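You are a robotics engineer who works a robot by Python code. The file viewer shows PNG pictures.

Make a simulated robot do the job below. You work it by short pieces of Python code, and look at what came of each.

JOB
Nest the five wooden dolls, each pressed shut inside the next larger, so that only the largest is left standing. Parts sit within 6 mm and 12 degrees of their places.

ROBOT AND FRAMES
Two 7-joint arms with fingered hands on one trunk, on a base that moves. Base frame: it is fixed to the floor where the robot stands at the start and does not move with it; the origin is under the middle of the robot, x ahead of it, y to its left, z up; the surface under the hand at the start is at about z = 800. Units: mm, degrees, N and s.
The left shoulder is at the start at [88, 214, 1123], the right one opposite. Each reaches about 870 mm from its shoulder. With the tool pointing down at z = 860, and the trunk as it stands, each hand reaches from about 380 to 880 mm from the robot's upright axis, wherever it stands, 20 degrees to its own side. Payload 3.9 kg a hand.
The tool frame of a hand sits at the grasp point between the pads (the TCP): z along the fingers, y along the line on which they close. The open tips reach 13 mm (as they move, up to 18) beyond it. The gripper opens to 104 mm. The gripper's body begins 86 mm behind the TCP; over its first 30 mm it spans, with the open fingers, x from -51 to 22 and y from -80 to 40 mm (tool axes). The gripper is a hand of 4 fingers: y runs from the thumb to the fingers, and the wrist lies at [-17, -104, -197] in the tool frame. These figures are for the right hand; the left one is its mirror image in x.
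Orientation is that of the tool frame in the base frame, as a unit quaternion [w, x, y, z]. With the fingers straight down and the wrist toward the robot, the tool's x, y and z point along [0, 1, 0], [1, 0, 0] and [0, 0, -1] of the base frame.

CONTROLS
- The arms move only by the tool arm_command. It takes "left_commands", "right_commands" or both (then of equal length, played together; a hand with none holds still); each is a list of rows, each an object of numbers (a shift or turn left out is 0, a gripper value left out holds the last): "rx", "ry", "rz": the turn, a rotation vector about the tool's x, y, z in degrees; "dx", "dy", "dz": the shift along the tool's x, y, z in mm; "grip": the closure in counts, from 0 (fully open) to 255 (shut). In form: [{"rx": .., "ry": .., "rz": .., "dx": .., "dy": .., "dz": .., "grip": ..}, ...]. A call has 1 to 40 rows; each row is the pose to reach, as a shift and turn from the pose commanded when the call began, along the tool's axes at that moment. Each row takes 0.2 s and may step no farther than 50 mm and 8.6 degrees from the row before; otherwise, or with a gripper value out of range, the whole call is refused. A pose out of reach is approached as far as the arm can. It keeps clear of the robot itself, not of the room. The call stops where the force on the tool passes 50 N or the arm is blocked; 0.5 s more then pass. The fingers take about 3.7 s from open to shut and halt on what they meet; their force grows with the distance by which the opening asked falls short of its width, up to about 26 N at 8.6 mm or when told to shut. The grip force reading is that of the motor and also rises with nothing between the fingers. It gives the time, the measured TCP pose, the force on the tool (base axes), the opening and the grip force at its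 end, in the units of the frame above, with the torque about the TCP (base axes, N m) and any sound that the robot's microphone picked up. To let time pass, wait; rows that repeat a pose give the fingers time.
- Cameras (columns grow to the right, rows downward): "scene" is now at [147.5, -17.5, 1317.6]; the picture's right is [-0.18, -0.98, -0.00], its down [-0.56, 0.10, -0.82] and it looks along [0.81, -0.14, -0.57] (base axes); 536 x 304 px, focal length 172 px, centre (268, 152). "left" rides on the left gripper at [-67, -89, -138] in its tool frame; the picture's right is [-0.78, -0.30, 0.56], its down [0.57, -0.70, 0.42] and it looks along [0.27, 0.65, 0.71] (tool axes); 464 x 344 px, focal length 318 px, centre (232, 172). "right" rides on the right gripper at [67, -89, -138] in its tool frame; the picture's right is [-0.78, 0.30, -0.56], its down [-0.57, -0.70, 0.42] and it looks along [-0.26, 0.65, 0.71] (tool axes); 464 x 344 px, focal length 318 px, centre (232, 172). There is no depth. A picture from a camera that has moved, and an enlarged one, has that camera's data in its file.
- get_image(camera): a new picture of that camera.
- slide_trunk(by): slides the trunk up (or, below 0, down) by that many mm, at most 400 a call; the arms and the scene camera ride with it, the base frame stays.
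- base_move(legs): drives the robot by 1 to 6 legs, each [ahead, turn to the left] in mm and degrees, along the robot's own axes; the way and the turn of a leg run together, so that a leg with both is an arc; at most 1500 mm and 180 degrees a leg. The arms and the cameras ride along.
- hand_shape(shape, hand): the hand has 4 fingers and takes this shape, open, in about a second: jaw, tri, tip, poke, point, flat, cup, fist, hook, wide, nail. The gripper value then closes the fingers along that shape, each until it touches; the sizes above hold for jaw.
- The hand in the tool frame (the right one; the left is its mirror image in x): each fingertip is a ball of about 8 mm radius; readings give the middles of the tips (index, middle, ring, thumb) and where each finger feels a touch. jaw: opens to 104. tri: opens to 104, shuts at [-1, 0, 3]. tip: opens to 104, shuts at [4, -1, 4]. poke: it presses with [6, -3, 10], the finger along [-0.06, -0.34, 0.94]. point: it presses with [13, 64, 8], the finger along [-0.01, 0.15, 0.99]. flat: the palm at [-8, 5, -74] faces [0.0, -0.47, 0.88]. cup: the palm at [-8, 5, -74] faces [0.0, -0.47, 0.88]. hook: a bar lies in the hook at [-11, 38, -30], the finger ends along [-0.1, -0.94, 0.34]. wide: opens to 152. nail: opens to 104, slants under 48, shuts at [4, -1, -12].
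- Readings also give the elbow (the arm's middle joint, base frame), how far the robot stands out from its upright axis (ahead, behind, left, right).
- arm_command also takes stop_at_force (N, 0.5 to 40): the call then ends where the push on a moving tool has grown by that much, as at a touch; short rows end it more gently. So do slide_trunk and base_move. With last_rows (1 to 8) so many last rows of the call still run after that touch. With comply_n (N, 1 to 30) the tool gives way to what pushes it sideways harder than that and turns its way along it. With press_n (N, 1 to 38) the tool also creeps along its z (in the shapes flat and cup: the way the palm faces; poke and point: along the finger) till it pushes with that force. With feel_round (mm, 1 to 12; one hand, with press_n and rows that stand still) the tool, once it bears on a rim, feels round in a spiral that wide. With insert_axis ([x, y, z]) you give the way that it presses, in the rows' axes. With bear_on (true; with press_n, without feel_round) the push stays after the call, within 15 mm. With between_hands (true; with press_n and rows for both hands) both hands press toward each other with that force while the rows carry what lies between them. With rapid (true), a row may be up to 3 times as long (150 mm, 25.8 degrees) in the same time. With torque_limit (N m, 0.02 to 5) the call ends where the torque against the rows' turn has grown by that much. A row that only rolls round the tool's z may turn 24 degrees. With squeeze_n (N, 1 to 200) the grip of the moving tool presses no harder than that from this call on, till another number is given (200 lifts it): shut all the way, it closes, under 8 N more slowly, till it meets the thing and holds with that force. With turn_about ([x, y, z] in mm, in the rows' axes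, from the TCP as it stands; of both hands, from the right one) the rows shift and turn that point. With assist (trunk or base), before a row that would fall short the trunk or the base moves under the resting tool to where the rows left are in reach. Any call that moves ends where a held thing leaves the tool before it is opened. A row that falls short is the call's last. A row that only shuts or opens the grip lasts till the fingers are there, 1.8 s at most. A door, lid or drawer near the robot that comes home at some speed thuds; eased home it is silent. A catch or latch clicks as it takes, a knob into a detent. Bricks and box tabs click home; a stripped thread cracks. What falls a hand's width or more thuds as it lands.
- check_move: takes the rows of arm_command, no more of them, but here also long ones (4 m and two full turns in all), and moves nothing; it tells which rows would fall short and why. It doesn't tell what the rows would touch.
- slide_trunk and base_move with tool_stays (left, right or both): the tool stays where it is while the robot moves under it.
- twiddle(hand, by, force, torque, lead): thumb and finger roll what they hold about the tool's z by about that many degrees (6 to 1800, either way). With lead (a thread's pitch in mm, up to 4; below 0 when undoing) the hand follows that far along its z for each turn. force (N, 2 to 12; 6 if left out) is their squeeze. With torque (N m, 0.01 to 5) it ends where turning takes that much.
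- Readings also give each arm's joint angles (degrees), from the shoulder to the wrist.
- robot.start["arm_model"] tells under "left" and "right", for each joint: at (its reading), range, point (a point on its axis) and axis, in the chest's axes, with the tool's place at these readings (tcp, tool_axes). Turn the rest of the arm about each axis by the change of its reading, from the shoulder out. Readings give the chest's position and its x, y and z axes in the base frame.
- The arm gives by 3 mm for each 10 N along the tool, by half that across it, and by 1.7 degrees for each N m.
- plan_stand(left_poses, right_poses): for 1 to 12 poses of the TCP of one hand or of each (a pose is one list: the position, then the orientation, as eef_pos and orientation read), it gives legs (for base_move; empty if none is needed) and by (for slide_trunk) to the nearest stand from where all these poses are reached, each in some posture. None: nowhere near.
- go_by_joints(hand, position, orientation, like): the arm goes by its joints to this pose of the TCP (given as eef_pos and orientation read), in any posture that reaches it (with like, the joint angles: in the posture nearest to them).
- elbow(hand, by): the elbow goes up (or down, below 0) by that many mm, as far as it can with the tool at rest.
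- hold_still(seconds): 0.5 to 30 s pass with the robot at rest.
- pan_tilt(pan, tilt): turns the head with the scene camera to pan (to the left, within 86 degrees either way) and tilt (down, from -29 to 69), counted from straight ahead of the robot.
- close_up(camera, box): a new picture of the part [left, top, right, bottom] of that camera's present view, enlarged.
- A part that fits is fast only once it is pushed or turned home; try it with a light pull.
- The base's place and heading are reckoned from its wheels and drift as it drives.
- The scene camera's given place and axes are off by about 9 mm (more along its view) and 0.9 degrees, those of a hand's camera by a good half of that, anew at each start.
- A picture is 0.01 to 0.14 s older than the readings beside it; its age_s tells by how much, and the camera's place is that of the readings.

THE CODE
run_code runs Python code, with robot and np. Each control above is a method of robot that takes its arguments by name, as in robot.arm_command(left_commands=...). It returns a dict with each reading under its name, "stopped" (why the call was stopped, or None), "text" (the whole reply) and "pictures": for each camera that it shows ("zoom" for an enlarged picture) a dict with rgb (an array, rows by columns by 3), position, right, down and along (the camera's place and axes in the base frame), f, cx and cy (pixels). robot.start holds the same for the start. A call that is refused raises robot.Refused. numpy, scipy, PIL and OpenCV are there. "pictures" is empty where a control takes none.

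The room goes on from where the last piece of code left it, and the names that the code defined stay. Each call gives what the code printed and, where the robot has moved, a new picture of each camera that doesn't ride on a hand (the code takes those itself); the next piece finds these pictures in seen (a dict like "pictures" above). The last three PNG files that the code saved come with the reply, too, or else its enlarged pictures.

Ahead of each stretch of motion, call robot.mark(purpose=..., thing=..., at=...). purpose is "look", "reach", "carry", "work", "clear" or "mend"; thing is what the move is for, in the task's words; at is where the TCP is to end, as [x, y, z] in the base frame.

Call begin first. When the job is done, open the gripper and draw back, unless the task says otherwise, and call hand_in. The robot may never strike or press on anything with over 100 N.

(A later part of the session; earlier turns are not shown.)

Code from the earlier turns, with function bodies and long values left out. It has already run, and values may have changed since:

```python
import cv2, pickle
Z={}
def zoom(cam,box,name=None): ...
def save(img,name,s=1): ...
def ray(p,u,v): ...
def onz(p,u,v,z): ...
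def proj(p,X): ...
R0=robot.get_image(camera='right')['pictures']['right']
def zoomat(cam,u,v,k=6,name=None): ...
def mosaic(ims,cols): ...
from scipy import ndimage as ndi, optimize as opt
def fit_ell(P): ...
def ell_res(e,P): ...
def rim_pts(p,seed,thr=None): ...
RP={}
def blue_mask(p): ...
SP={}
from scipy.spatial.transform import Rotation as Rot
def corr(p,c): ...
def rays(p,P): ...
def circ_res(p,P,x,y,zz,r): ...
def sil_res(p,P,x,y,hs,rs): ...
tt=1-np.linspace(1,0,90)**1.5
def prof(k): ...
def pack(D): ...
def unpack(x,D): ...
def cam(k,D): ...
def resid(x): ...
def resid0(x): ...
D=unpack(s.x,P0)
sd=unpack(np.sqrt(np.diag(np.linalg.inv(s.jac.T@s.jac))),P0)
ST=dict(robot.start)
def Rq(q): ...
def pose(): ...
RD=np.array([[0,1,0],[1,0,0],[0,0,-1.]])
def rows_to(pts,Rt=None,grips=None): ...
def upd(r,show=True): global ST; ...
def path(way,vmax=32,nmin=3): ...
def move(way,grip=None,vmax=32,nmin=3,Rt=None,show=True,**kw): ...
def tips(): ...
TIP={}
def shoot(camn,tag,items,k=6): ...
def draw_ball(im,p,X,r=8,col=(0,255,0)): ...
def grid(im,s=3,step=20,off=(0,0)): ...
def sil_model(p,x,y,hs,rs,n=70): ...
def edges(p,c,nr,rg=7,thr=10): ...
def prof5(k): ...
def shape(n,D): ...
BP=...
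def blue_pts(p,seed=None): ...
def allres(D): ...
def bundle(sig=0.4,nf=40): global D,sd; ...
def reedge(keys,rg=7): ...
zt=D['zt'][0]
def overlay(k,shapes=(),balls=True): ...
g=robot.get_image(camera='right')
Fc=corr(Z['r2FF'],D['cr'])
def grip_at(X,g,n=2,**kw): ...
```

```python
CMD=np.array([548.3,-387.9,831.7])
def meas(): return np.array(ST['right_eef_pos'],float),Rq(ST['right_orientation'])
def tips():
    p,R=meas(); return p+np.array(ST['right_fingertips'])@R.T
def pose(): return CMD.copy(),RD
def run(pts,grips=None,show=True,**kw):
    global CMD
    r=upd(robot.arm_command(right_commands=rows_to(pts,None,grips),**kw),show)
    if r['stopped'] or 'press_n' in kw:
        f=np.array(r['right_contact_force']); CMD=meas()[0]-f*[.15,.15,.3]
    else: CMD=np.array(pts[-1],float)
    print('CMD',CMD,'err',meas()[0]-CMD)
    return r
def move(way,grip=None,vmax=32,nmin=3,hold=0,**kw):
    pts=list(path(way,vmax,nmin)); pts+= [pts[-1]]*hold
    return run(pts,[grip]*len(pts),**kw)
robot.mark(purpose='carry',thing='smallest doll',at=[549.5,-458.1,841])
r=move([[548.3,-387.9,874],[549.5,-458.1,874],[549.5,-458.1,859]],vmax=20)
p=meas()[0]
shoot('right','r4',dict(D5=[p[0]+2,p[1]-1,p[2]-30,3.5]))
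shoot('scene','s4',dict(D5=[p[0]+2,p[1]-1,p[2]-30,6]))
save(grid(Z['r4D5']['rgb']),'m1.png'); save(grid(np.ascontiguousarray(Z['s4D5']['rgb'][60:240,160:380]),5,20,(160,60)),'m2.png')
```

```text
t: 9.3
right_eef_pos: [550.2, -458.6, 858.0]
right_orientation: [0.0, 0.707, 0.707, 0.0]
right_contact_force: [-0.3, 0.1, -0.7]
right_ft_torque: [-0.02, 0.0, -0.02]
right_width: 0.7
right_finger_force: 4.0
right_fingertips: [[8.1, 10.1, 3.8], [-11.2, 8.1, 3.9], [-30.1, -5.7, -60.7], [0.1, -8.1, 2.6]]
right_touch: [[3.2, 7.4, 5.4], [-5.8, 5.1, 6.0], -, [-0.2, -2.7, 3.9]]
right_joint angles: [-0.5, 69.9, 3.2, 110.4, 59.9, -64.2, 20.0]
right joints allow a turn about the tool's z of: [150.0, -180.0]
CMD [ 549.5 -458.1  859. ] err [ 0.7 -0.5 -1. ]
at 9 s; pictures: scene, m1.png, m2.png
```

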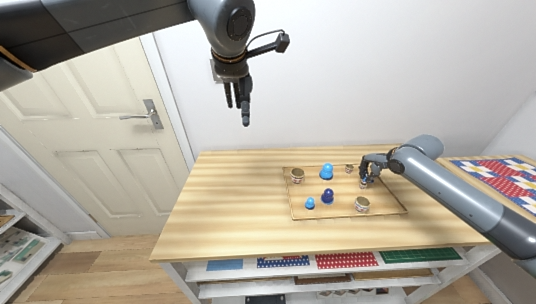

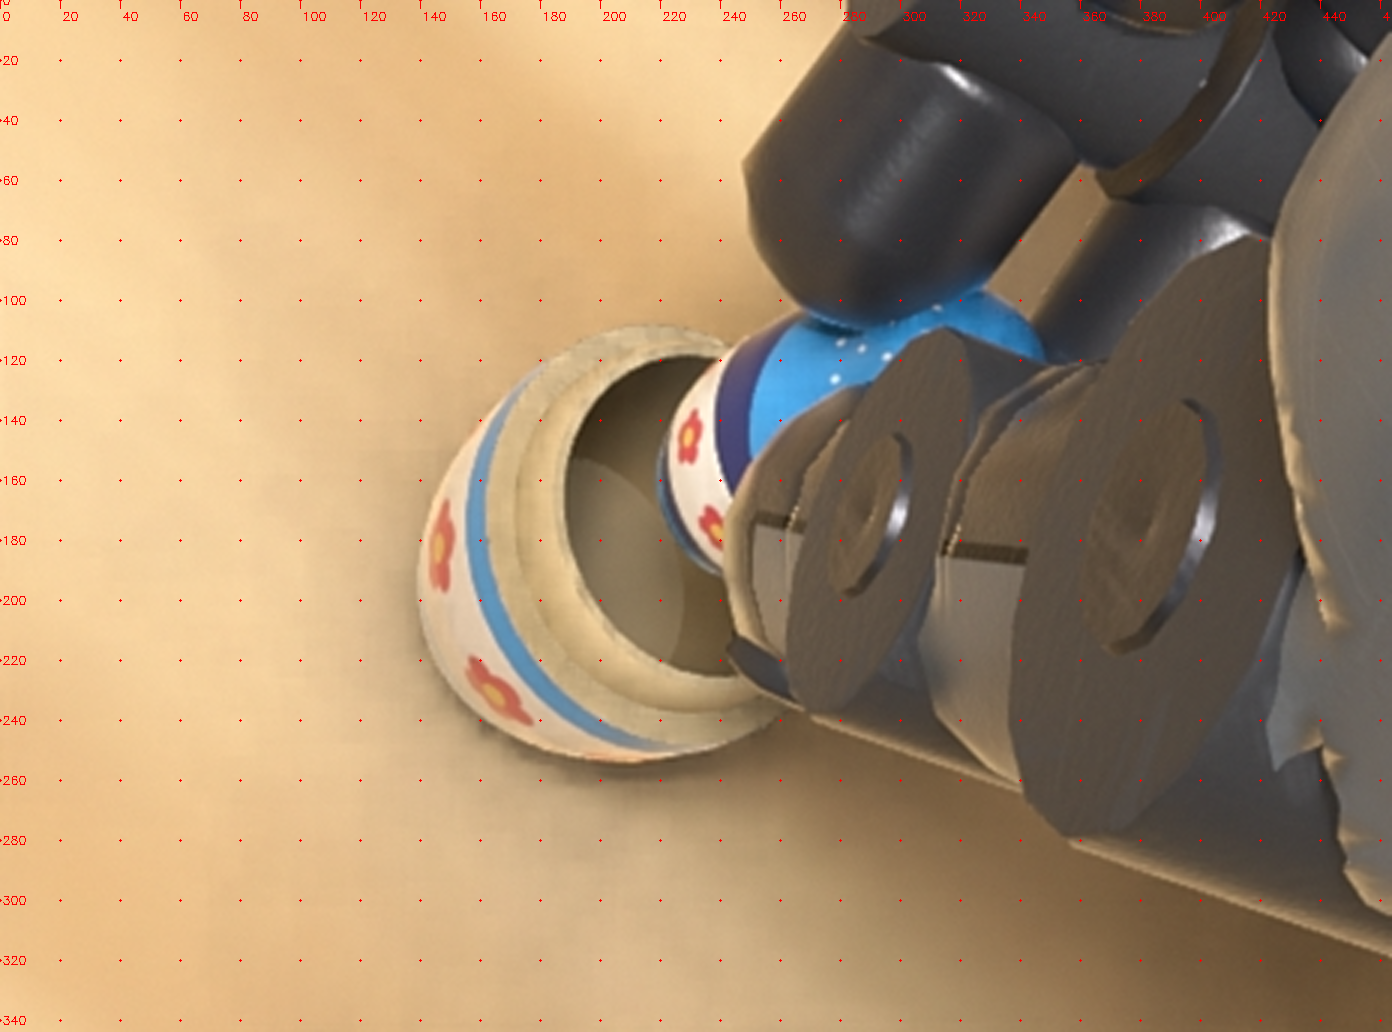

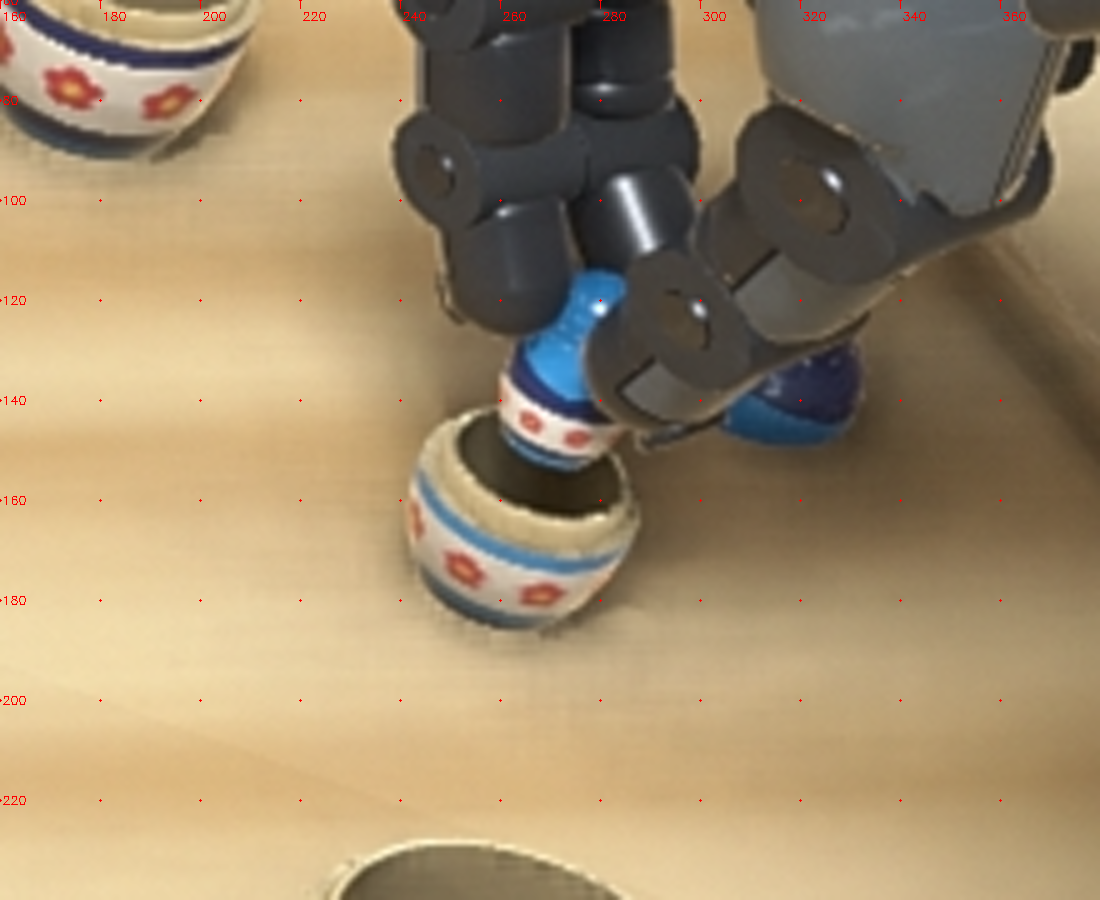

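```python
def fitc(obs,x0,pri):
    def f(x): return np.concatenate([circ_res(cam(k,D),np.array(P,float),*x)/s for k,P,s in obs]+[(x-np.array(x0))/np.array(pri)])
    s=opt.least_squares(f,np.array(x0,float)); return s.x,np.sqrt(np.diag(np.linalg.inv(s.jac.T@s.jac))),np.abs(s.fun).max()
print('rim',fitc([('r4D5',[(238,119),(220,119.5),(203,129),(192,146),(188,165),(192,190),(205,211),(222,222),(240,225)],.2)],D['B4'],[5,5,.2,.1]))
print('floor',fitc([('r4D5',[(192,152.5),(203,156),(215,166),(224,182),(228,200),(226,218)],.2)],[*D['B4'][:2],809,6],[.3,.3,5,3]))
print('band0',fitc([('r2D5',[(172,155),(165.5,168),(164,182),(167,200),(177,216),(195,226),(215,227)],.2)],[*D['D5'][:2],816,7.5],[.1,.1,5,1]))
print('band',fitc([('r4D5',[(243,118),(239,130),(238,142),(239,154),(243,166)],.2),('s4D5',[(262,134),(265,139),(270,142),(276,144),(281,144.5)],.5)],[551.5,-459,842,7.5],[5,5,.5,.1]))
print('base',fitc([('r4D5',[(220,152),(219,162),(221,173),(227,183),(237,190)],.2),('s4D5',[(262,149),(266,152),(272,154),(278,153.5)],.5)],[551.5,-459,832.4,5.5],[5,5,.3,.5]))
print('shoulder',fitc([('r4D5',[(174,130),(164,152),(162,175),(166,202),(180,228),(200,243),(222,249)],.2)],[*D['B4'][:2],824,12.6],[.2,.2,5,1]))
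print('lipfoot',fitc([('r4D5',[(176,150),(172,170),(175,195),(187,218),(205,232),(225,237)],.2)],[*D['B4'][:2],824,11],[.2,.2,5,1]))
```

```text
rim (array([ 552.67, -460.13,  828.16,    9.79]), array([0.15, 0.15, 0.2 , 0.08]), np.float64(0.9497168836317915))
floor (array([ 551.33, -459.27,  811.64,    8.96]), array([0.26, 0.21, 1.09, 0.51]), np.float64(0.9862204624250358))
band0 (array([ 549.85, -388.52,  814.07,    7.23]), array([0.09, 0.09, 0.4 , 0.17]), np.float64(0.6535811668483402))
band (array([ 553.24, -459.93,  841.9 ,    7.51]), array([0.32, 0.23, 0.4 , 0.1 ]), np.float64(1.0162080077402353))
base (array([ 552.89, -459.86,  832.14,    5.54]), array([0.42, 0.35, 0.28, 0.41]), np.float64(2.0137292556659134))
shoulder (array([ 551.3 , -459.29,  825.99,   12.71]), array([0.17, 0.15, 0.67, 0.25]), np.float64(1.4639977789580476))
lipfoot (array([ 551.33, -459.25,  825.92,   10.56]), array([0.18, 0.15, 0.78, 0.32]), np.float64(1.0881953576364367))
at 9 s; pictures: none, as the robot has not moved
```

```python
def shifted(k,t):
    p=cam(k,D); p['position']=p['position']+t; return p
A=lambda P:np.array(P,float)
def f(x):
    t,b,c,rb,ts=x[:3],x[3:6],x[6:8],x[8],x[9:12]; pr=shifted('r4D5',t); ps=shifted('s4D5',ts)
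    return np.concatenate([circ_res(pr,A([(238,119),(220,119.5),(203,129),(192,146),(188,165),(192,190),(205,211),(222,222),(240,225)]),*D['B4'])/.15,
     circ_res(ps,A([(252,147),(252.5,153),(258,158),(265,161.5),(274,163.3),(282,162),(284.6,157)]),*D['B4'])/.3,
     circ_res(pr,A([(220,152),(219,162),(221,173),(227,183),(237,190)]),*b,rb)/.15, circ_res(ps,A([(262,149),(266,152),(272,154),(278,153.5)]),*b,rb)/.3,
     circ_res(pr,A([(243,118),(239,130),(238,142),(239,154),(243,166)]),*c,b[2]+8.1,7.23)/.15, circ_res(ps,A([(262,134),(265,139),(270,142),(276,144),(281,144.5)]),*c,b[2]+8.1,7.23)/.3,
     t/.8,ts/.5,[(b[2]-832.4-t[2])/.7,(rb-6)/.7]])
s=opt.least_squares(f,[0,0,0,552,-459,832.4,552,-459,6,0,0,0]);print(s.x,np.sqrt(np.diag(np.linalg.inv(s.jac.T@s.jac))),s.cost)
```

```text
[  -1.28    1.08    0.21  551.15 -458.36  833.72  552.19 -458.71    5.75    0.09    0.19   -0.17] [0.26 0.18 0.49 0.47 0.38 0.43 0.29 0.22 0.44 0.28 0.3  0.34] 21.755584890868434
at 9 s; pictures: none, as the robot has not moved
```

```python
r=move([[549.2,-458.5,841.3]],vmax=7,stop_at_force=3)
shoot('right','r5',dict(D5=[*D['B4'][:3],3.5]))
robot.mark(purpose='clear',thing='smallest doll',at=[549.2,-458.5,870])
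r=run([CMD],[175])
shoot('right','r6',dict(D5=[*D['B4'][:3],3.5]))
shoot('scene','s6',dict(D5=[*D['B4'][:3],6]))
save(mosaic([Z[k]['rgb'] for k in ('r5D5','r6D5','s6D5')],2),'m1.png',1.5)
```

```text
t: 10.5
right_eef_pos: [548.9, -458.2, 840.3]
right_orientation: [0.0, 0.707, 0.707, 0.0]
right_contact_force: [-1.2, 0.3, -1.1]
right_ft_torque: [0.03, 0.0, -0.01]
right_width: 2.0
right_finger_force: 3.7
right_fingertips: [[8.1, 10.1, 3.8], [-11.5, 7.9, 2.6], [-30.1, -5.7, -60.7], [-0.1, -8.7, 3.6]]
right_touch: [[3.0, 7.0, 3.9], [-6.1, 5.0, 5.3], -, [-0.3, -1.4, 4.3]]
right_joint angles: [-1.1, 68.8, 1.8, 109.8, 58.3, -62.5, 19.8]
right joints allow a turn about the tool's z of: [150.0, -180.0]
CMD [ 549.2 -458.5  841.3] err [-0.3  0.3 -1. ]
t: 12.0
right_eef_pos: [549.1, -458.4, 840.1]
right_orientation: [0.0, 0.707, 0.707, 0.0]
right_contact_force: [0.1, 0.6, -0.3]
right_mean force: [-0.12, -0.05, 0.07]
right_ft_torque: [0.0, 0.06, 0.0]
right_width: 30.7
right_finger_force: 0.1
right_fingertips: [[8.6, 24.2, 3.4], [-10.4, 24.0, 4.5], [-30.5, -6.8, -54.6], [-0.7, -25.0, 2.8]]
right_joint angles: [-1.0, 68.7, 1.7, 109.8, 58.2, -62.5, 19.8]
right joints allow a turn about the tool's z of: [150.0, -180.0]
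CMD [ 549.2 -458.5  841.3] err [-0.1  0.1 -1.2]
at 12 s; pictures: scene, m1.png
```

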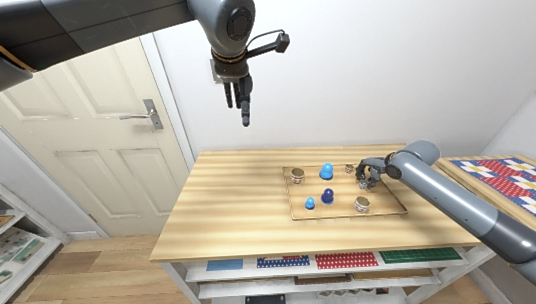

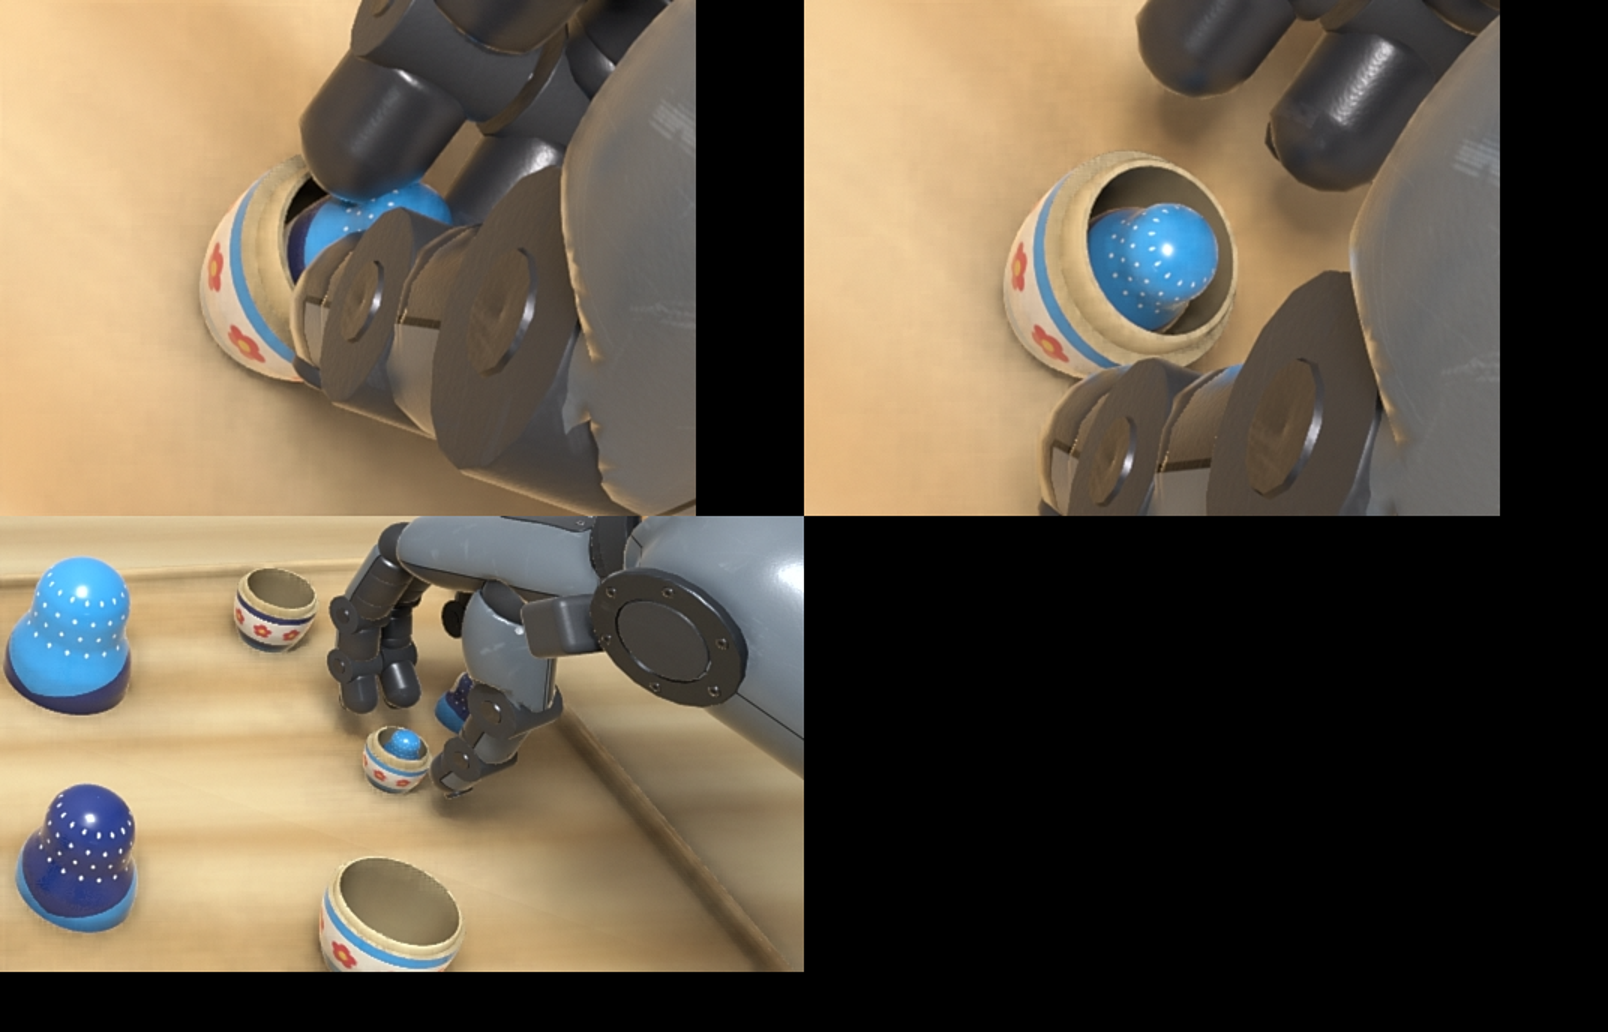

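```python
def circ_model(p,x,y,zz,r,n=72):
    t=np.linspace(0,2*np.pi,n,endpoint=False); c=proj(p,np.c_[x+r*np.cos(t),y+r*np.sin(t),np.full(n,zz)])
    tg=np.roll(c,-1,0)-np.roll(c,1,0); tg/=np.linalg.norm(tg,axis=1)[:,None]; nr=np.c_[tg[:,1],-tg[:,0]]
    if ((c-c.mean(0))*nr).sum()<0: nr=-nr
    return c,nr
print('rim r6',fitc([('r6D5',[(234,110.5),(208,118),(194,134),(189,155),(194,183),(208,204),(230,220),(256,225),(278,208),(286,175),(281,147),(263,122)],.2)],D['B4'],[5,5,.2,.1]))
P=A([(244,136),(260,140),(271,152),(276,168),(273,185),(264,197),(200,142),(215,138),(235,220),(247,212)])
def f(x): return np.r_[sil_res(cam('r6D5',D),P,x[0],x[1],x[2]+26.3*tt,7.2*prof5(D['k5']))/.2,(x[2]-808.5)/.7]
s=opt.least_squares(f,[551,-459,808.5]);print(s.x,s.fun)
robot.mark(purpose='reach',thing='top half of the second smallest doll',at=[576.1,-515.7,828])
r=move([[549.2,-458.5,865],[576.1,-515.7,865],[576.1,-515.7,828]],vmax=20)
shoot('right','r7',dict(T4=[*D['T4'][:2],zt+15,3]))
shoot('scene','s7',dict(T4=[*D['T4'][:2],zt+15,6]))
save(overlay('r7T4',[shape('T4',D)]),'m1.png',2); save(overlay('s7T4',[shape('T4',D)]),'m2.png',2);save(Z['r7FF']['rgb'],'r.png',2)
```

```text
rim r6 (array([ 553.28, -459.94,  828.19,    9.87]), array([0.15, 0.12, 0.2 , 0.06]), np.float64(1.9369487037612272))
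[ 552.91 -460.53  808.71] [ 0.06 -0.02 -0.93 -0.17  1.3   2.21  0.87  0.7  -1.07 -0.66  0.3 ]
t: 14.1
right_eef_pos: [575.3, -515.6, 826.2]
right_orientation: [-0.001, 0.707, 0.707, -0.001]
right_contact_force: [-0.4, -0.7, 0.1]
right_ft_torque: [-0.01, -0.04, -0.03]
right_width: 31.2
right_finger_force: 0.1
right_fingertips: [[8.6, 24.2, 3.4], [-10.4, 24.0, 4.5], [-30.5, -6.8, -54.6], [-0.7, -25.0, 2.8]]
right_joint angles: [6.9, 68.7, -2.4, 95.3, 63.9, -59.6, 9.1]
right joints allow a turn about the tool's z of: [160.0, -80.0]
CMD [ 576.1 -515.7  828. ] err [-0.8  0.1 -1.8]
at 14 s; pictures: scene, m1.png, m2.png, r.png
```

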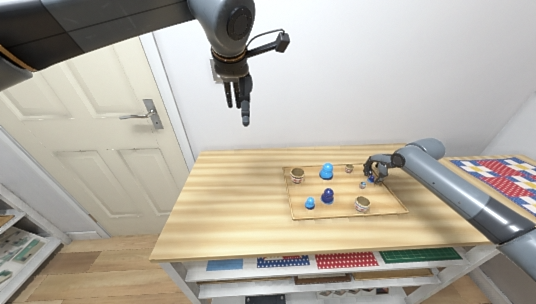

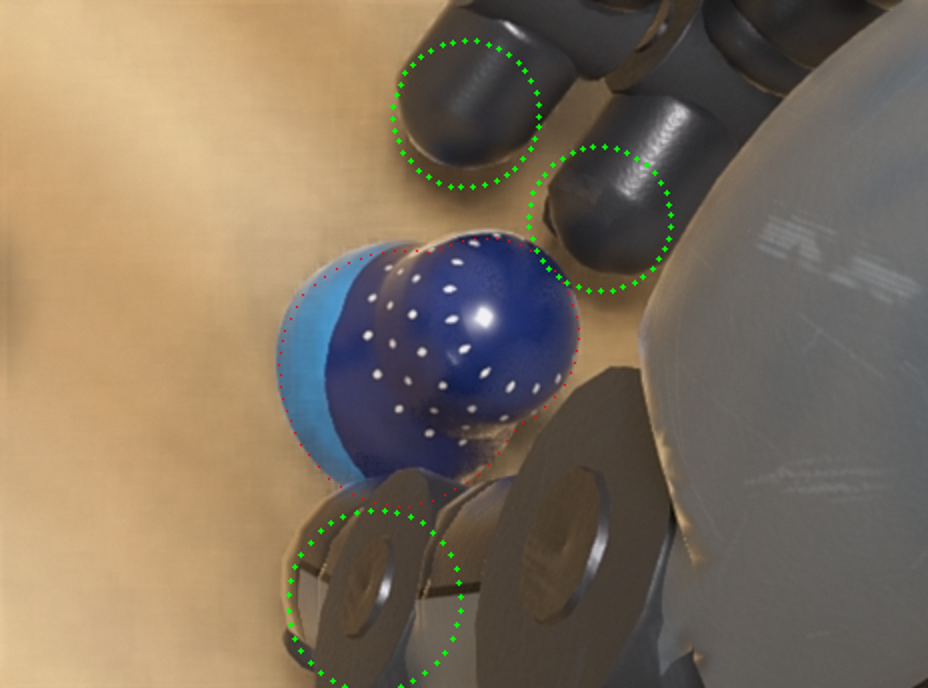

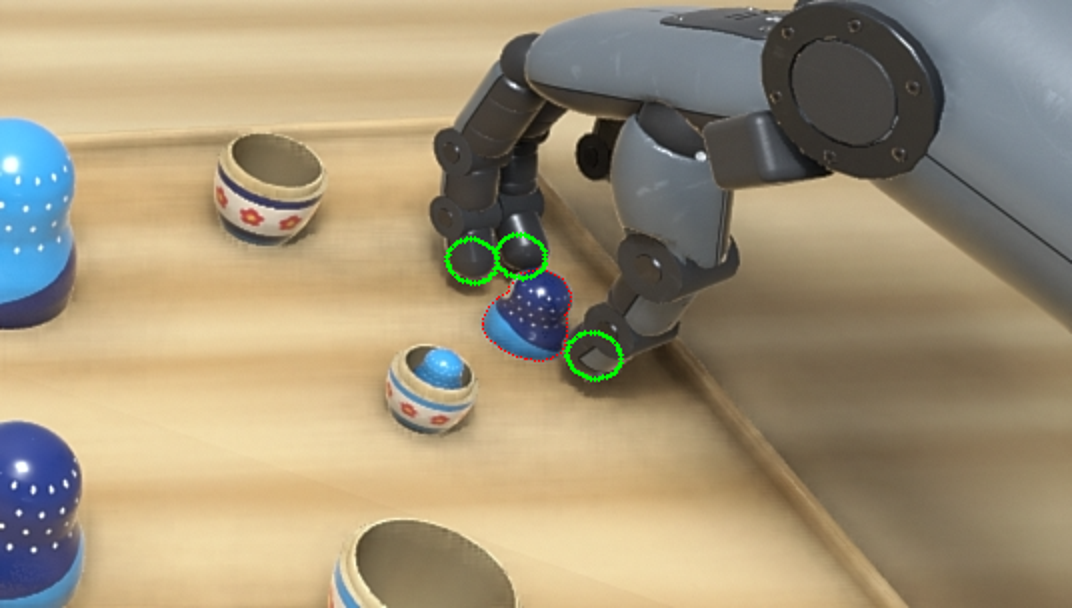

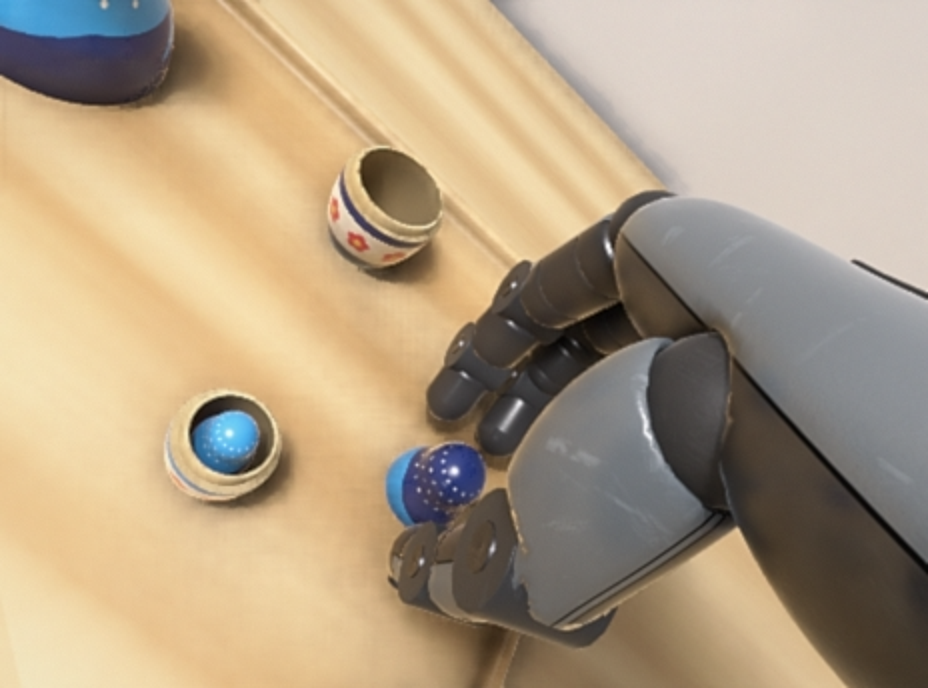

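```python
def rimshot(camn,tag,n,k):
    F=corr(Z[tag+'FF'],D['cs'] if camn=='scene' else D['cr']); u,v=proj(F,D[n][:3]); zoomat(camn,u,v,k,tag+n)
def rim_edges(k,C,rg=9,thr=8):
    p=cam(k,D); c,nr=circ_model(p,*C,n=120)
    a=ndi.gaussian_filter(p['rgb'].astype(float)[...,0],0.7); s=np.arange(-rg,rg+.01,.25); P=[]
    for q,n in zip(c,nr):
        val=ndi.map_coordinates(a,[q[1]-.5+s*n[1],q[0]-.5+s*n[0]],order=1,mode='nearest')
        g=ndi.gaussian_filter1d(val,2,order=1,mode='nearest')*4; j=g.argmax()
        if g[j]>thr and 0<j<len(s)-1: P.append(q+s[j]*n)
    P=np.array(P); best=None; rng=np.random.default_rng(0)
    for _ in range(400):
        try: e=fit_ell(P[rng.choice(len(P),7,replace=False)])
        except: continue
        if min(e[2:4])<3 or not np.isfinite(e).all(): continue
        m=np.abs(ell_res(e,P))<0.7
        if best is None or m.sum()>best.sum(): best=m
    return P[best]
rimshot('right','r7','B4',4);rimshot('right','r7','B3',4);rimshot('scene','s7','B4',6);rimshot('scene','s7','B3',6)
Z['r6B4']=Z['r6D5']
E={}
for k in ['r7B4','r7B3','s7B4','s7B3','s0B4','s0B3','r0B4','r0B3','r6B4']:
    E[k]=rim_edges(k,D[k[-2:]],14 if k[0]=='r' else 4); print(k,len(E[k]),fitc([(k,E[k],.3)],D[k[-2:]],[5,5,.01,1]))
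p=cam('r7T4',D); P=edges(p,*sil_model(p,*shape('T4',D),n=70),rg=7)
s=opt.least_squares(lambda x:sil_res(p,P,x[0],x[1],*shape('T4',D)[2:])/.2,D['T4'][:2],loss='cauchy');print(s.x)
save(mosaic([Z[k]['rgb'] for k in ('r7B4','r7B3')],2),'m1.png',1.7)
```

```text
r7B4 120 (array([ 551.78, -458.16,  828.15,    9.83]), array([0.04, 0.04, 0.01, 0.03]), np.float64(0.17526913994629467))
r7B3 120 (array([ 649.49, -457.74,  836.35,   15.19]), array([0.06, 0.04, 0.01, 0.03]), np.float64(0.1933220012974516))
s7B4 120 (array([ 551.43, -459.1 ,  828.15,    9.63]), array([0.05, 0.05, 0.01, 0.03]), np.float64(1.300805998042712))
s7B3 118 (array([ 648.63, -458.76,  836.35,   14.87]), array([0.05, 0.05, 0.01, 0.04]), np.float64(2.148924565372052))
s0B4 120 (array([ 551.52, -459.07,  828.15,    9.64]), array([0.05, 0.05, 0.01, 0.03]), np.float64(0.984528908140741))
s0B3 120 (array([ 648.71, -458.65,  836.35,   14.92]), array([0.05, 0.05, 0.01, 0.04]), np.float64(1.3886281531912885))
r0B4 120 (array([ 551.47, -459.04,  828.15,    9.75]), array([0.04, 0.04, 0.01, 0.03]), np.float64(0.2108593140887799))
r0B3 120 (array([ 648.52, -458.71,  836.35,   15.05]), array([0.05, 0.04, 0.01, 0.03]), np.float64(0.24383880667331045))
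r6B4 120 (array([ 553.2 , -459.77,  828.15,    9.84]), array([0.04, 0.04, 0.01, 0.03]), np.float64(0.3436703434905894))
[ 578.48 -516.55]
at 14 s; pictures: m1.png
```

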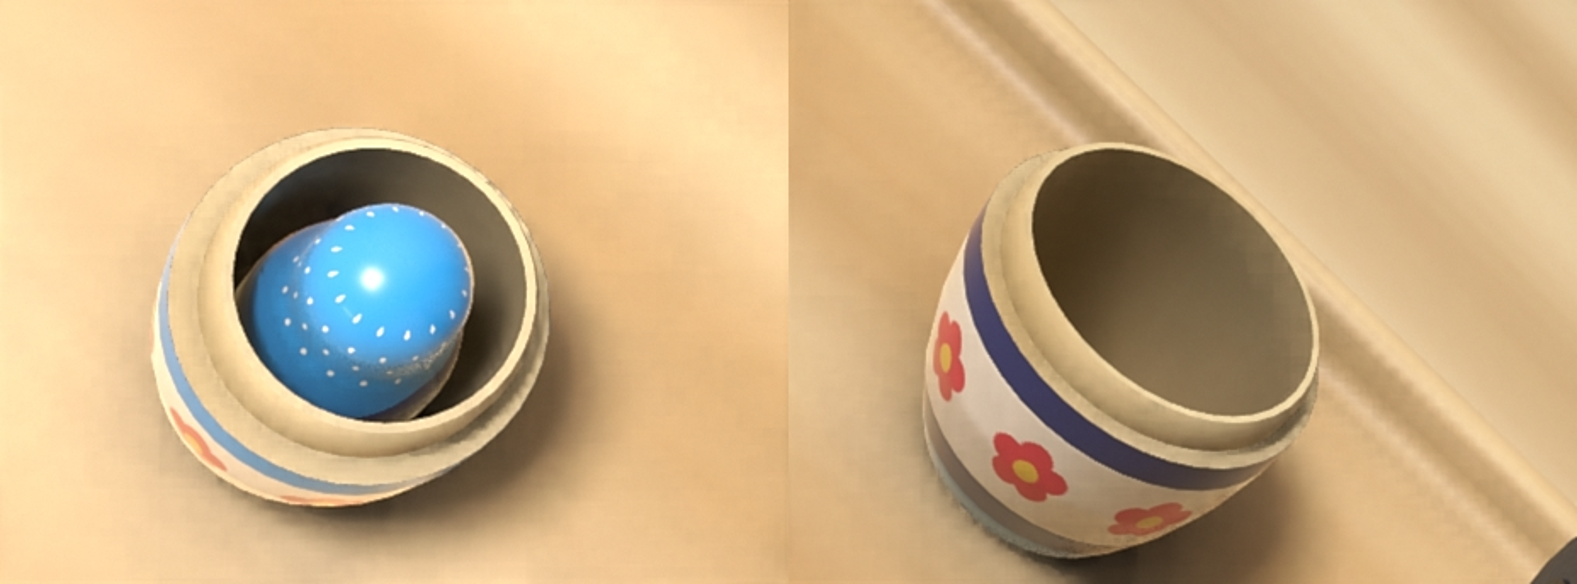

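```python
r=run([CMD],[255],squeeze_n=12)
shoot('right','r8',dict(T4=[*D['T4'][:2],zt+15,3]))
shoot('scene','s8',dict(T4=[*D['T4'][:2],zt+15,6]))
save(overlay('r8T4',[shape('T4',D)],False),'m1.png',2); save(overlay('s8T4',[shape('T4',D)],False),'m2.png',2)
```

```text
t: 15.8
right_eef_pos: [575.3, -515.5, 826.7]
right_orientation: [0.0, 0.707, 0.707, 0.0]
right_contact_force: [0.3, -0.2, -0.1]
right_mean force: [0.01, 0.15, -0.05]
right_ft_torque: [-0.01, 0.02, -0.02]
right_width: 9.9
right_finger_force: 12.0
right_fingertips: [[8.5, 9.3, 3.9], [-10.8, 13.3, 2.6], [-30.3, -7.1, -59.4], [-0.1, -13.4, 1.5]]
right_touch: [[3.4, 6.9, 3.9], [-6.2, 9.1, 4.0], -, [-1.6, -8.1, 2.6]]
right_joint angles: [6.8, 68.7, -2.4, 95.4, 63.8, -59.6, 9.2]
right joints allow a turn about the tool's z of: [160.0, -80.0]
CMD [ 576.1 -515.7  828. ] err [-0.8  0.2 -1.3]
at 16 s; pictures: scene, m1.png, m2.png
```

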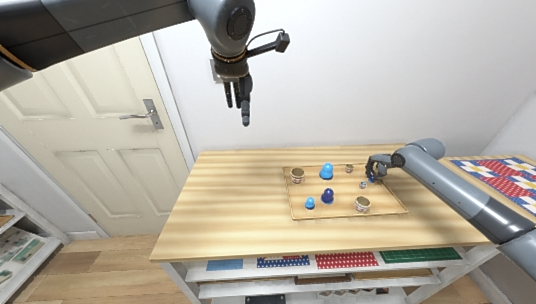

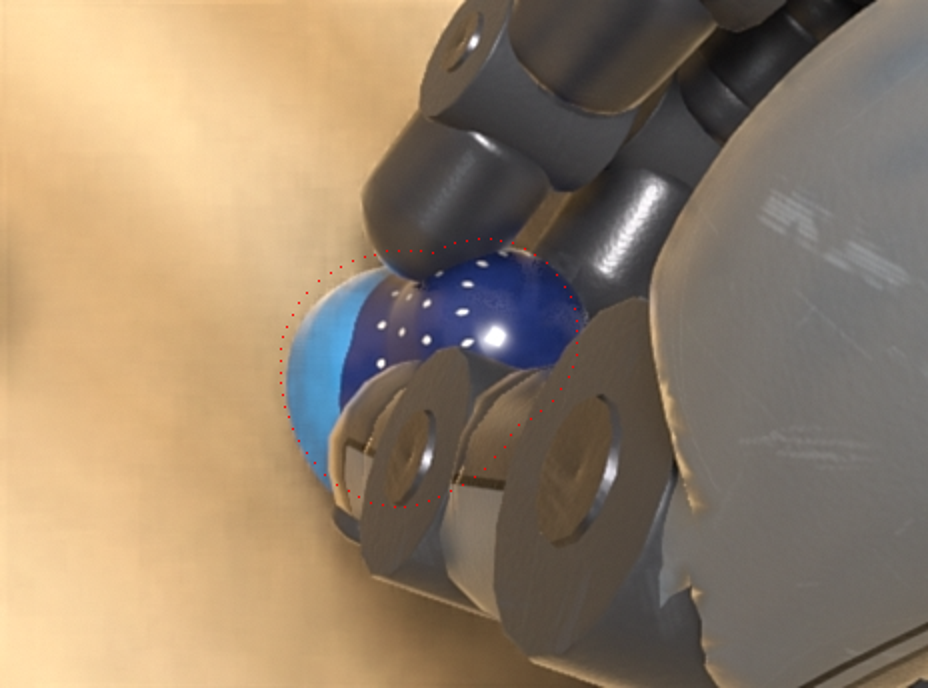

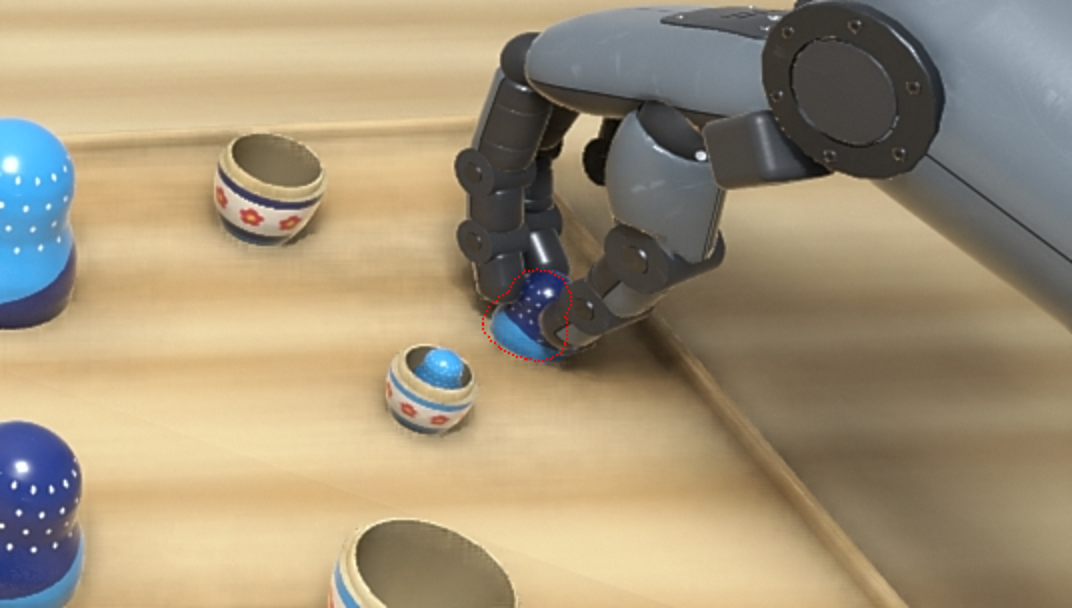

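```python
robot.mark(purpose='carry',thing='top half of the second smallest doll',at=[551,-456.3,846])
r=move([[576.1,-515.7,872],[551,-456.3,872],[551,-456.3,859]],vmax=20)
shoot('right','r9',dict(T4=[*D['B4'][:2],838,3]))
shoot('scene','s9',dict(T4=[*D['B4'][:2],838,6]))
save(grid(Z['r9T4']['rgb']),'m1.png'); save(grid(np.ascontiguousarray(Z['s9T4']['rgb'][60:240,160:380]),5,20,(160,60)),'m2.png')
```

```text
t: 18.0
right_eef_pos: [551.3, -455.8, 858.1]
right_orientation: [0.0, 0.707, 0.707, 0.0]
right_contact_force: [0.3, -0.3, 0.5]
right_ft_torque: [-0.01, 0.0, -0.01]
right_width: 9.9
right_finger_force: 11.5
right_fingertips: [[8.5, 9.3, 3.9], [-10.8, 13.3, 2.6], [-30.1, -5.0, -63.8], [-0.1, -13.4, 1.5]]
right_touch: [[4.0, 7.1, 3.6], [-7.3, 8.3, 4.2], -, [-0.3, -8.0, 2.4]]
right_joint angles: [-0.1, 70.5, 2.6, 110.5, 60.0, -63.9, 20.6]
right joints allow a turn about the tool's z of: [150.0, -180.0]
CMD [ 551.  -456.3  859. ] err [ 0.3  0.5 -0.9]
at 18 s; pictures: scene, m1.png, m2.png
```

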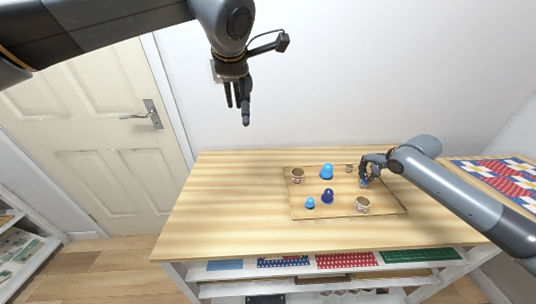

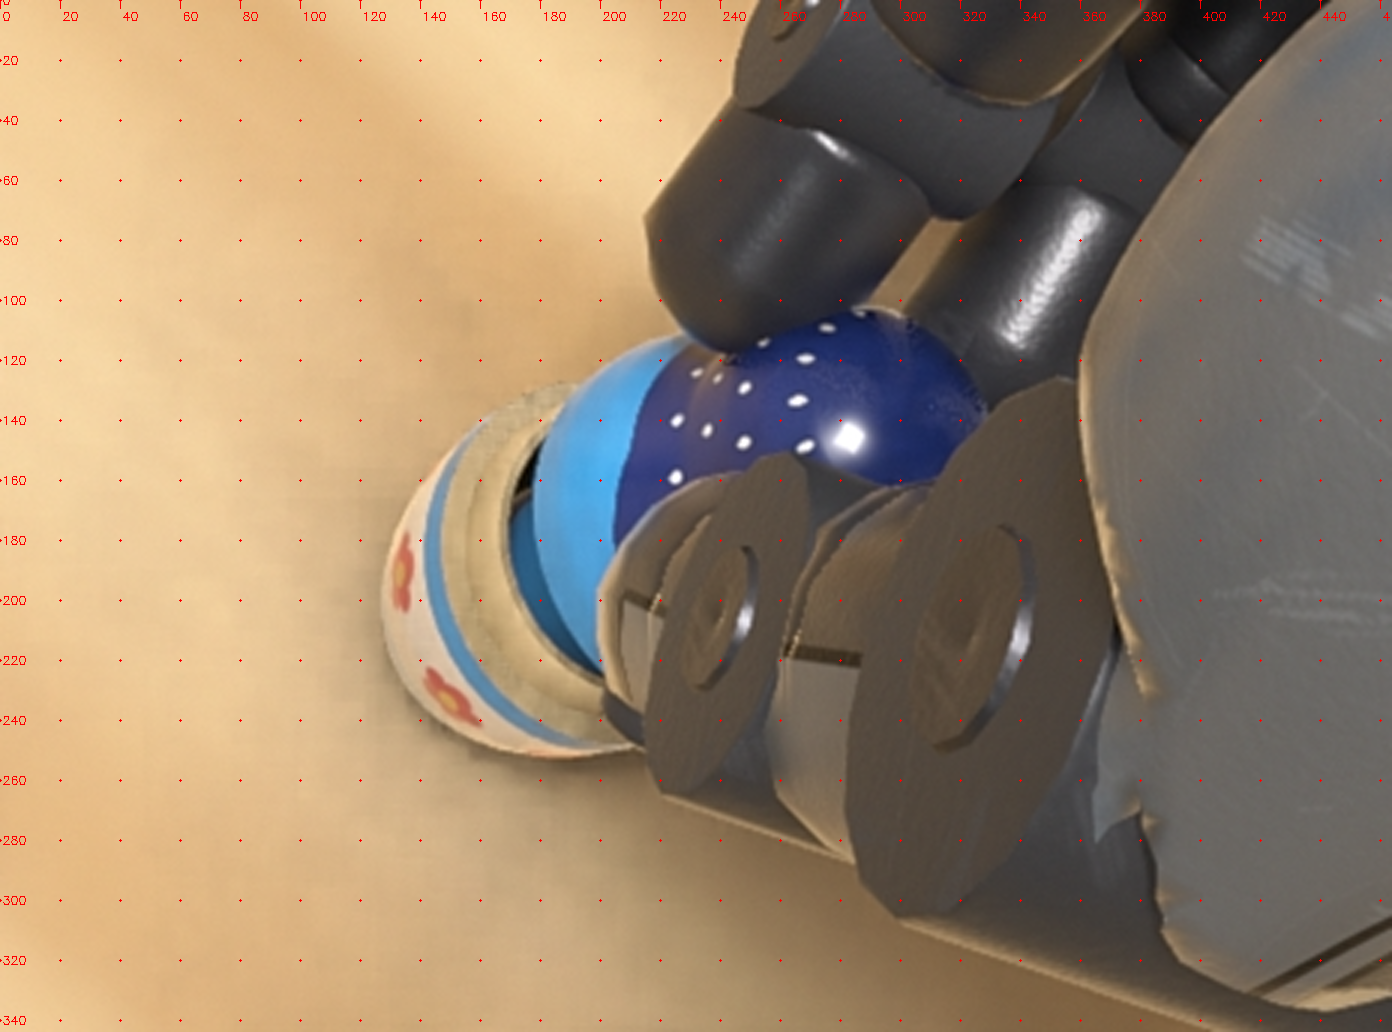

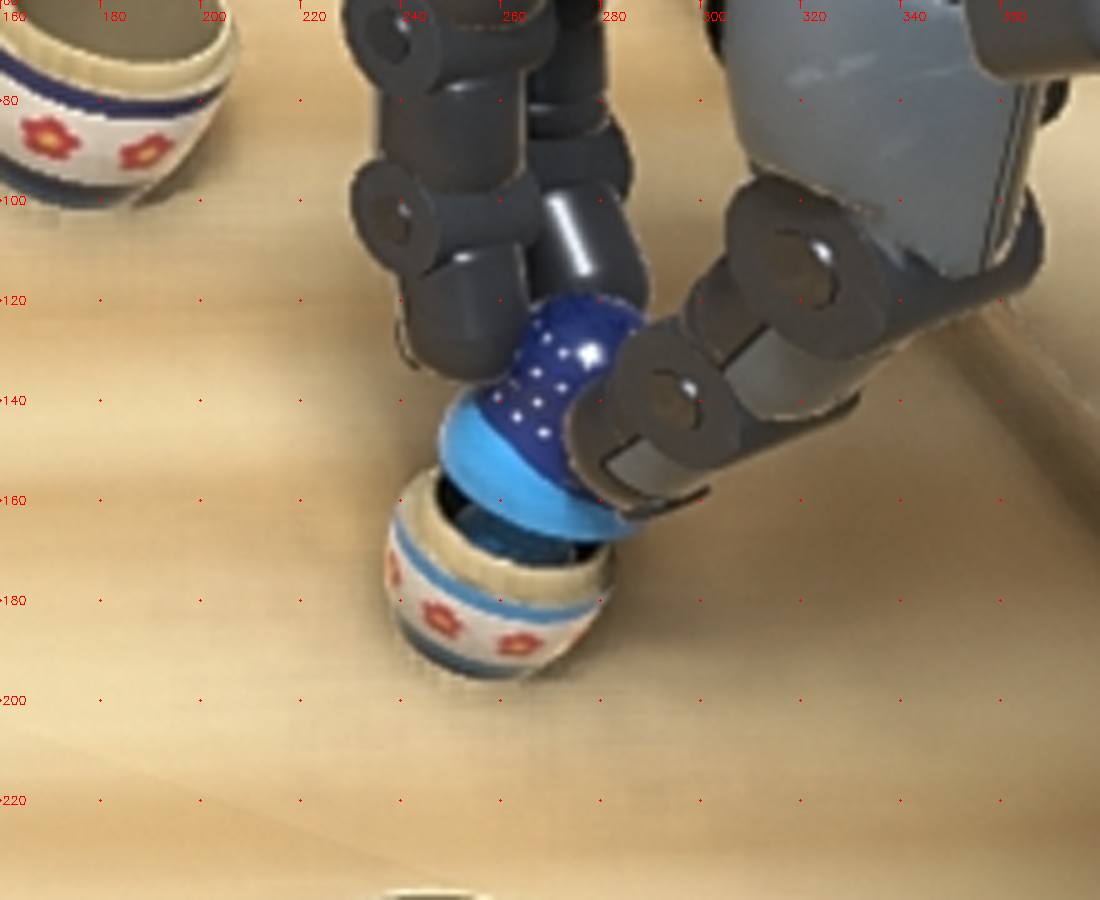

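```python
def dots(p,amax=120):
    a=p['rgb'].astype(float); R_=a[...,0]; th=R_-cv2.morphologyEx(R_,cv2.MORPH_OPEN,cv2.getStructuringElement(cv2.MORPH_ELLIPSE,(13,13)))
    lab,n=ndi.label(th>45); out=[]
    for i,sl in enumerate(ndi.find_objects(lab),1):
        m=lab==i; ar=m.sum()
        if ar<2 or ar>amax or max(sl[0].stop-sl[0].start,sl[1].stop-sl[1].start)>22: continue
        ring=ndi.binary_dilation(m,iterations=4)&~ndi.binary_dilation(m,iterations=2)
        c=a[ring]
        if (c[:,2]>c[:,0]*1.05).mean()<.9: continue
        cy,cx=ndi.center_of_mass(th*m); out.append([cx+.5,cy+.5])
    return np.array(out)
def backproj(p,P,x,y,hs,rs):
    o,d=rays(p,P); out=[]; h=np.linspace(hs[-1],hs[0],2000); r=np.interp(h,hs,rs)
    for di in d:
        X=o+np.outer((h-o[2])/di[2],di); f=np.hypot(X[:,0]-x,X[:,1]-y)-r; i=np.where(f<0)[0]
        if len(i) and f.min()<-0.15*rs[0]: out.append(X[i[0]]-[x,y,hs[0]])
    return np.array(out)
def objcam(p,q):
    R=Rot.from_rotvec(np.radians(q[3:6])).as_matrix(); o=dict(p); o['position']=R.T@(p['position']-q[:3])
    for k in ('right','down','along'): o[k]=R.T@p[k]
    return o
def isblue(p,P):
    a=p['rgb'].astype(float); H,W=a.shape[:2]; c=a[np.clip(P[:,1].astype(int),0,H-1),np.clip(P[:,0].astype(int),0,W-1)]
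    return c[:,2]>c[:,0]*1.0+14
def sil_edges(p,n,rg):
    c,nr=sil_model(p,0,0,D[n][3]*tt,D[n][2]*prof(D['k']),n=90)
    ok=isblue(p,c-nr*(rg+2))|isblue(p,c-nr*(rg+5))
    return edges(p,c[ok],nr[ok],rg=rg,thr=12)
def standing(k,n):
    p=cam(k,D); x=D[n][:2].copy()
    for rg in (10,4):
        P=edges(p,*sil_model(p,*x,*shape(n,D)[2:],n=80),rg=rg)
        x=opt.least_squares(lambda x:sil_res(p,P,x[0],x[1],*shape(n,D)[2:])/.25,x,loss='cauchy').x
    DOT[n]=backproj(p,dots(p),*x,*shape(n,D)[2:]); return x
DOT={}
print(standing('r7T4','T4')); print(np.sort(DOT['T4'][:,2]/D['T4'][3]))
# band of the bottoms, relative to their rims
def band_pts(k,C,rg=12):
    p=cam(k,D) if isinstance(k,str) else k
    c,nr=circ_model(p,*C,n=120); t=np.linspace(0,2*np.pi,120,endpoint=False)
    v=p['position'][:2]-C[:2]; v/=np.linalg.norm(v); ok=np.cos(t)*v[0]+np.sin(t)*v[1]>0.2
    a=ndi.gaussian_filter(p['rgb'].astype(float),(.7,.7,0)); s=np.arange(-rg,rg+.01,.25); P=[]
    ch=a[...,0]-0.6*a[...,2]
    for q,n in zip(c[ok],nr[ok]):
        val=ndi.map_coordinates(ch,[q[1]-.5+s*n[1],q[0]-.5+s*n[0]],order=1,mode='nearest')
        g=-ndi.gaussian_filter1d(val,2,order=1,mode='nearest')*4; j=g.argmax()
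        if g[j]>12 and 0<j<len(s)-1 and isblue(p,np.array([q+(s[j]+1.5)*n,q+(s[j]+2.5)*n])).any(): P.append(q+s[j]*n)
    return np.array(P)
for k in ['r7B4','r6B4','r7B3','r0B4','r0B3','r0B2','r0B1','r1B1']:
    n=k[-2:]; P=E[k] if k in E else RP[k]; C=fitc([(k,P,.3)],D[n],[5,5,.01,1])[0]; dz={'B4':3,'B3':3.5,'B2':4,'B1':4}[n]
    Pb=band_pts(k,C+[0,0,-dz,2.8])
    s=opt.least_squares(lambda x:circ_res(cam(k,D),Pb,C[0],C[1],C[2]+x[0],C[3]+x[1])/.1,[-dz,2.8],loss='cauchy'); print(k,len(Pb),s.x,np.median(abs(s.fun)))
```

```text
[ 578.56 -516.5 ]
[0.44 0.44 0.44 0.44 0.56 0.57 0.58 0.73 0.73 0.73 0.73 0.83 0.86 0.87 0.87 0.87 0.87 0.87 0.94]
r7B4 25 [-4.19  3.1 ] 0.09352325662600647
r6B4 33 [-4.23  3.1 ] 0.09553888078928924
r7B3 17 [-4.09  3.18] 0.133726497008985
r0B4 29 [-4.21  3.08] 0.14205402239636214
r0B3 16 [-4.28  3.06] 0.11068300323076107
r0B2 28 [-3.97  3.16] 0.20526815750960703
r0B1 10 [-4.11  3.17] 0.2450628655574622
r1B1 11 [-4.05  3.23] 0.31760753238538897
at 18 s; pictures: none, as the robot has not moved
```

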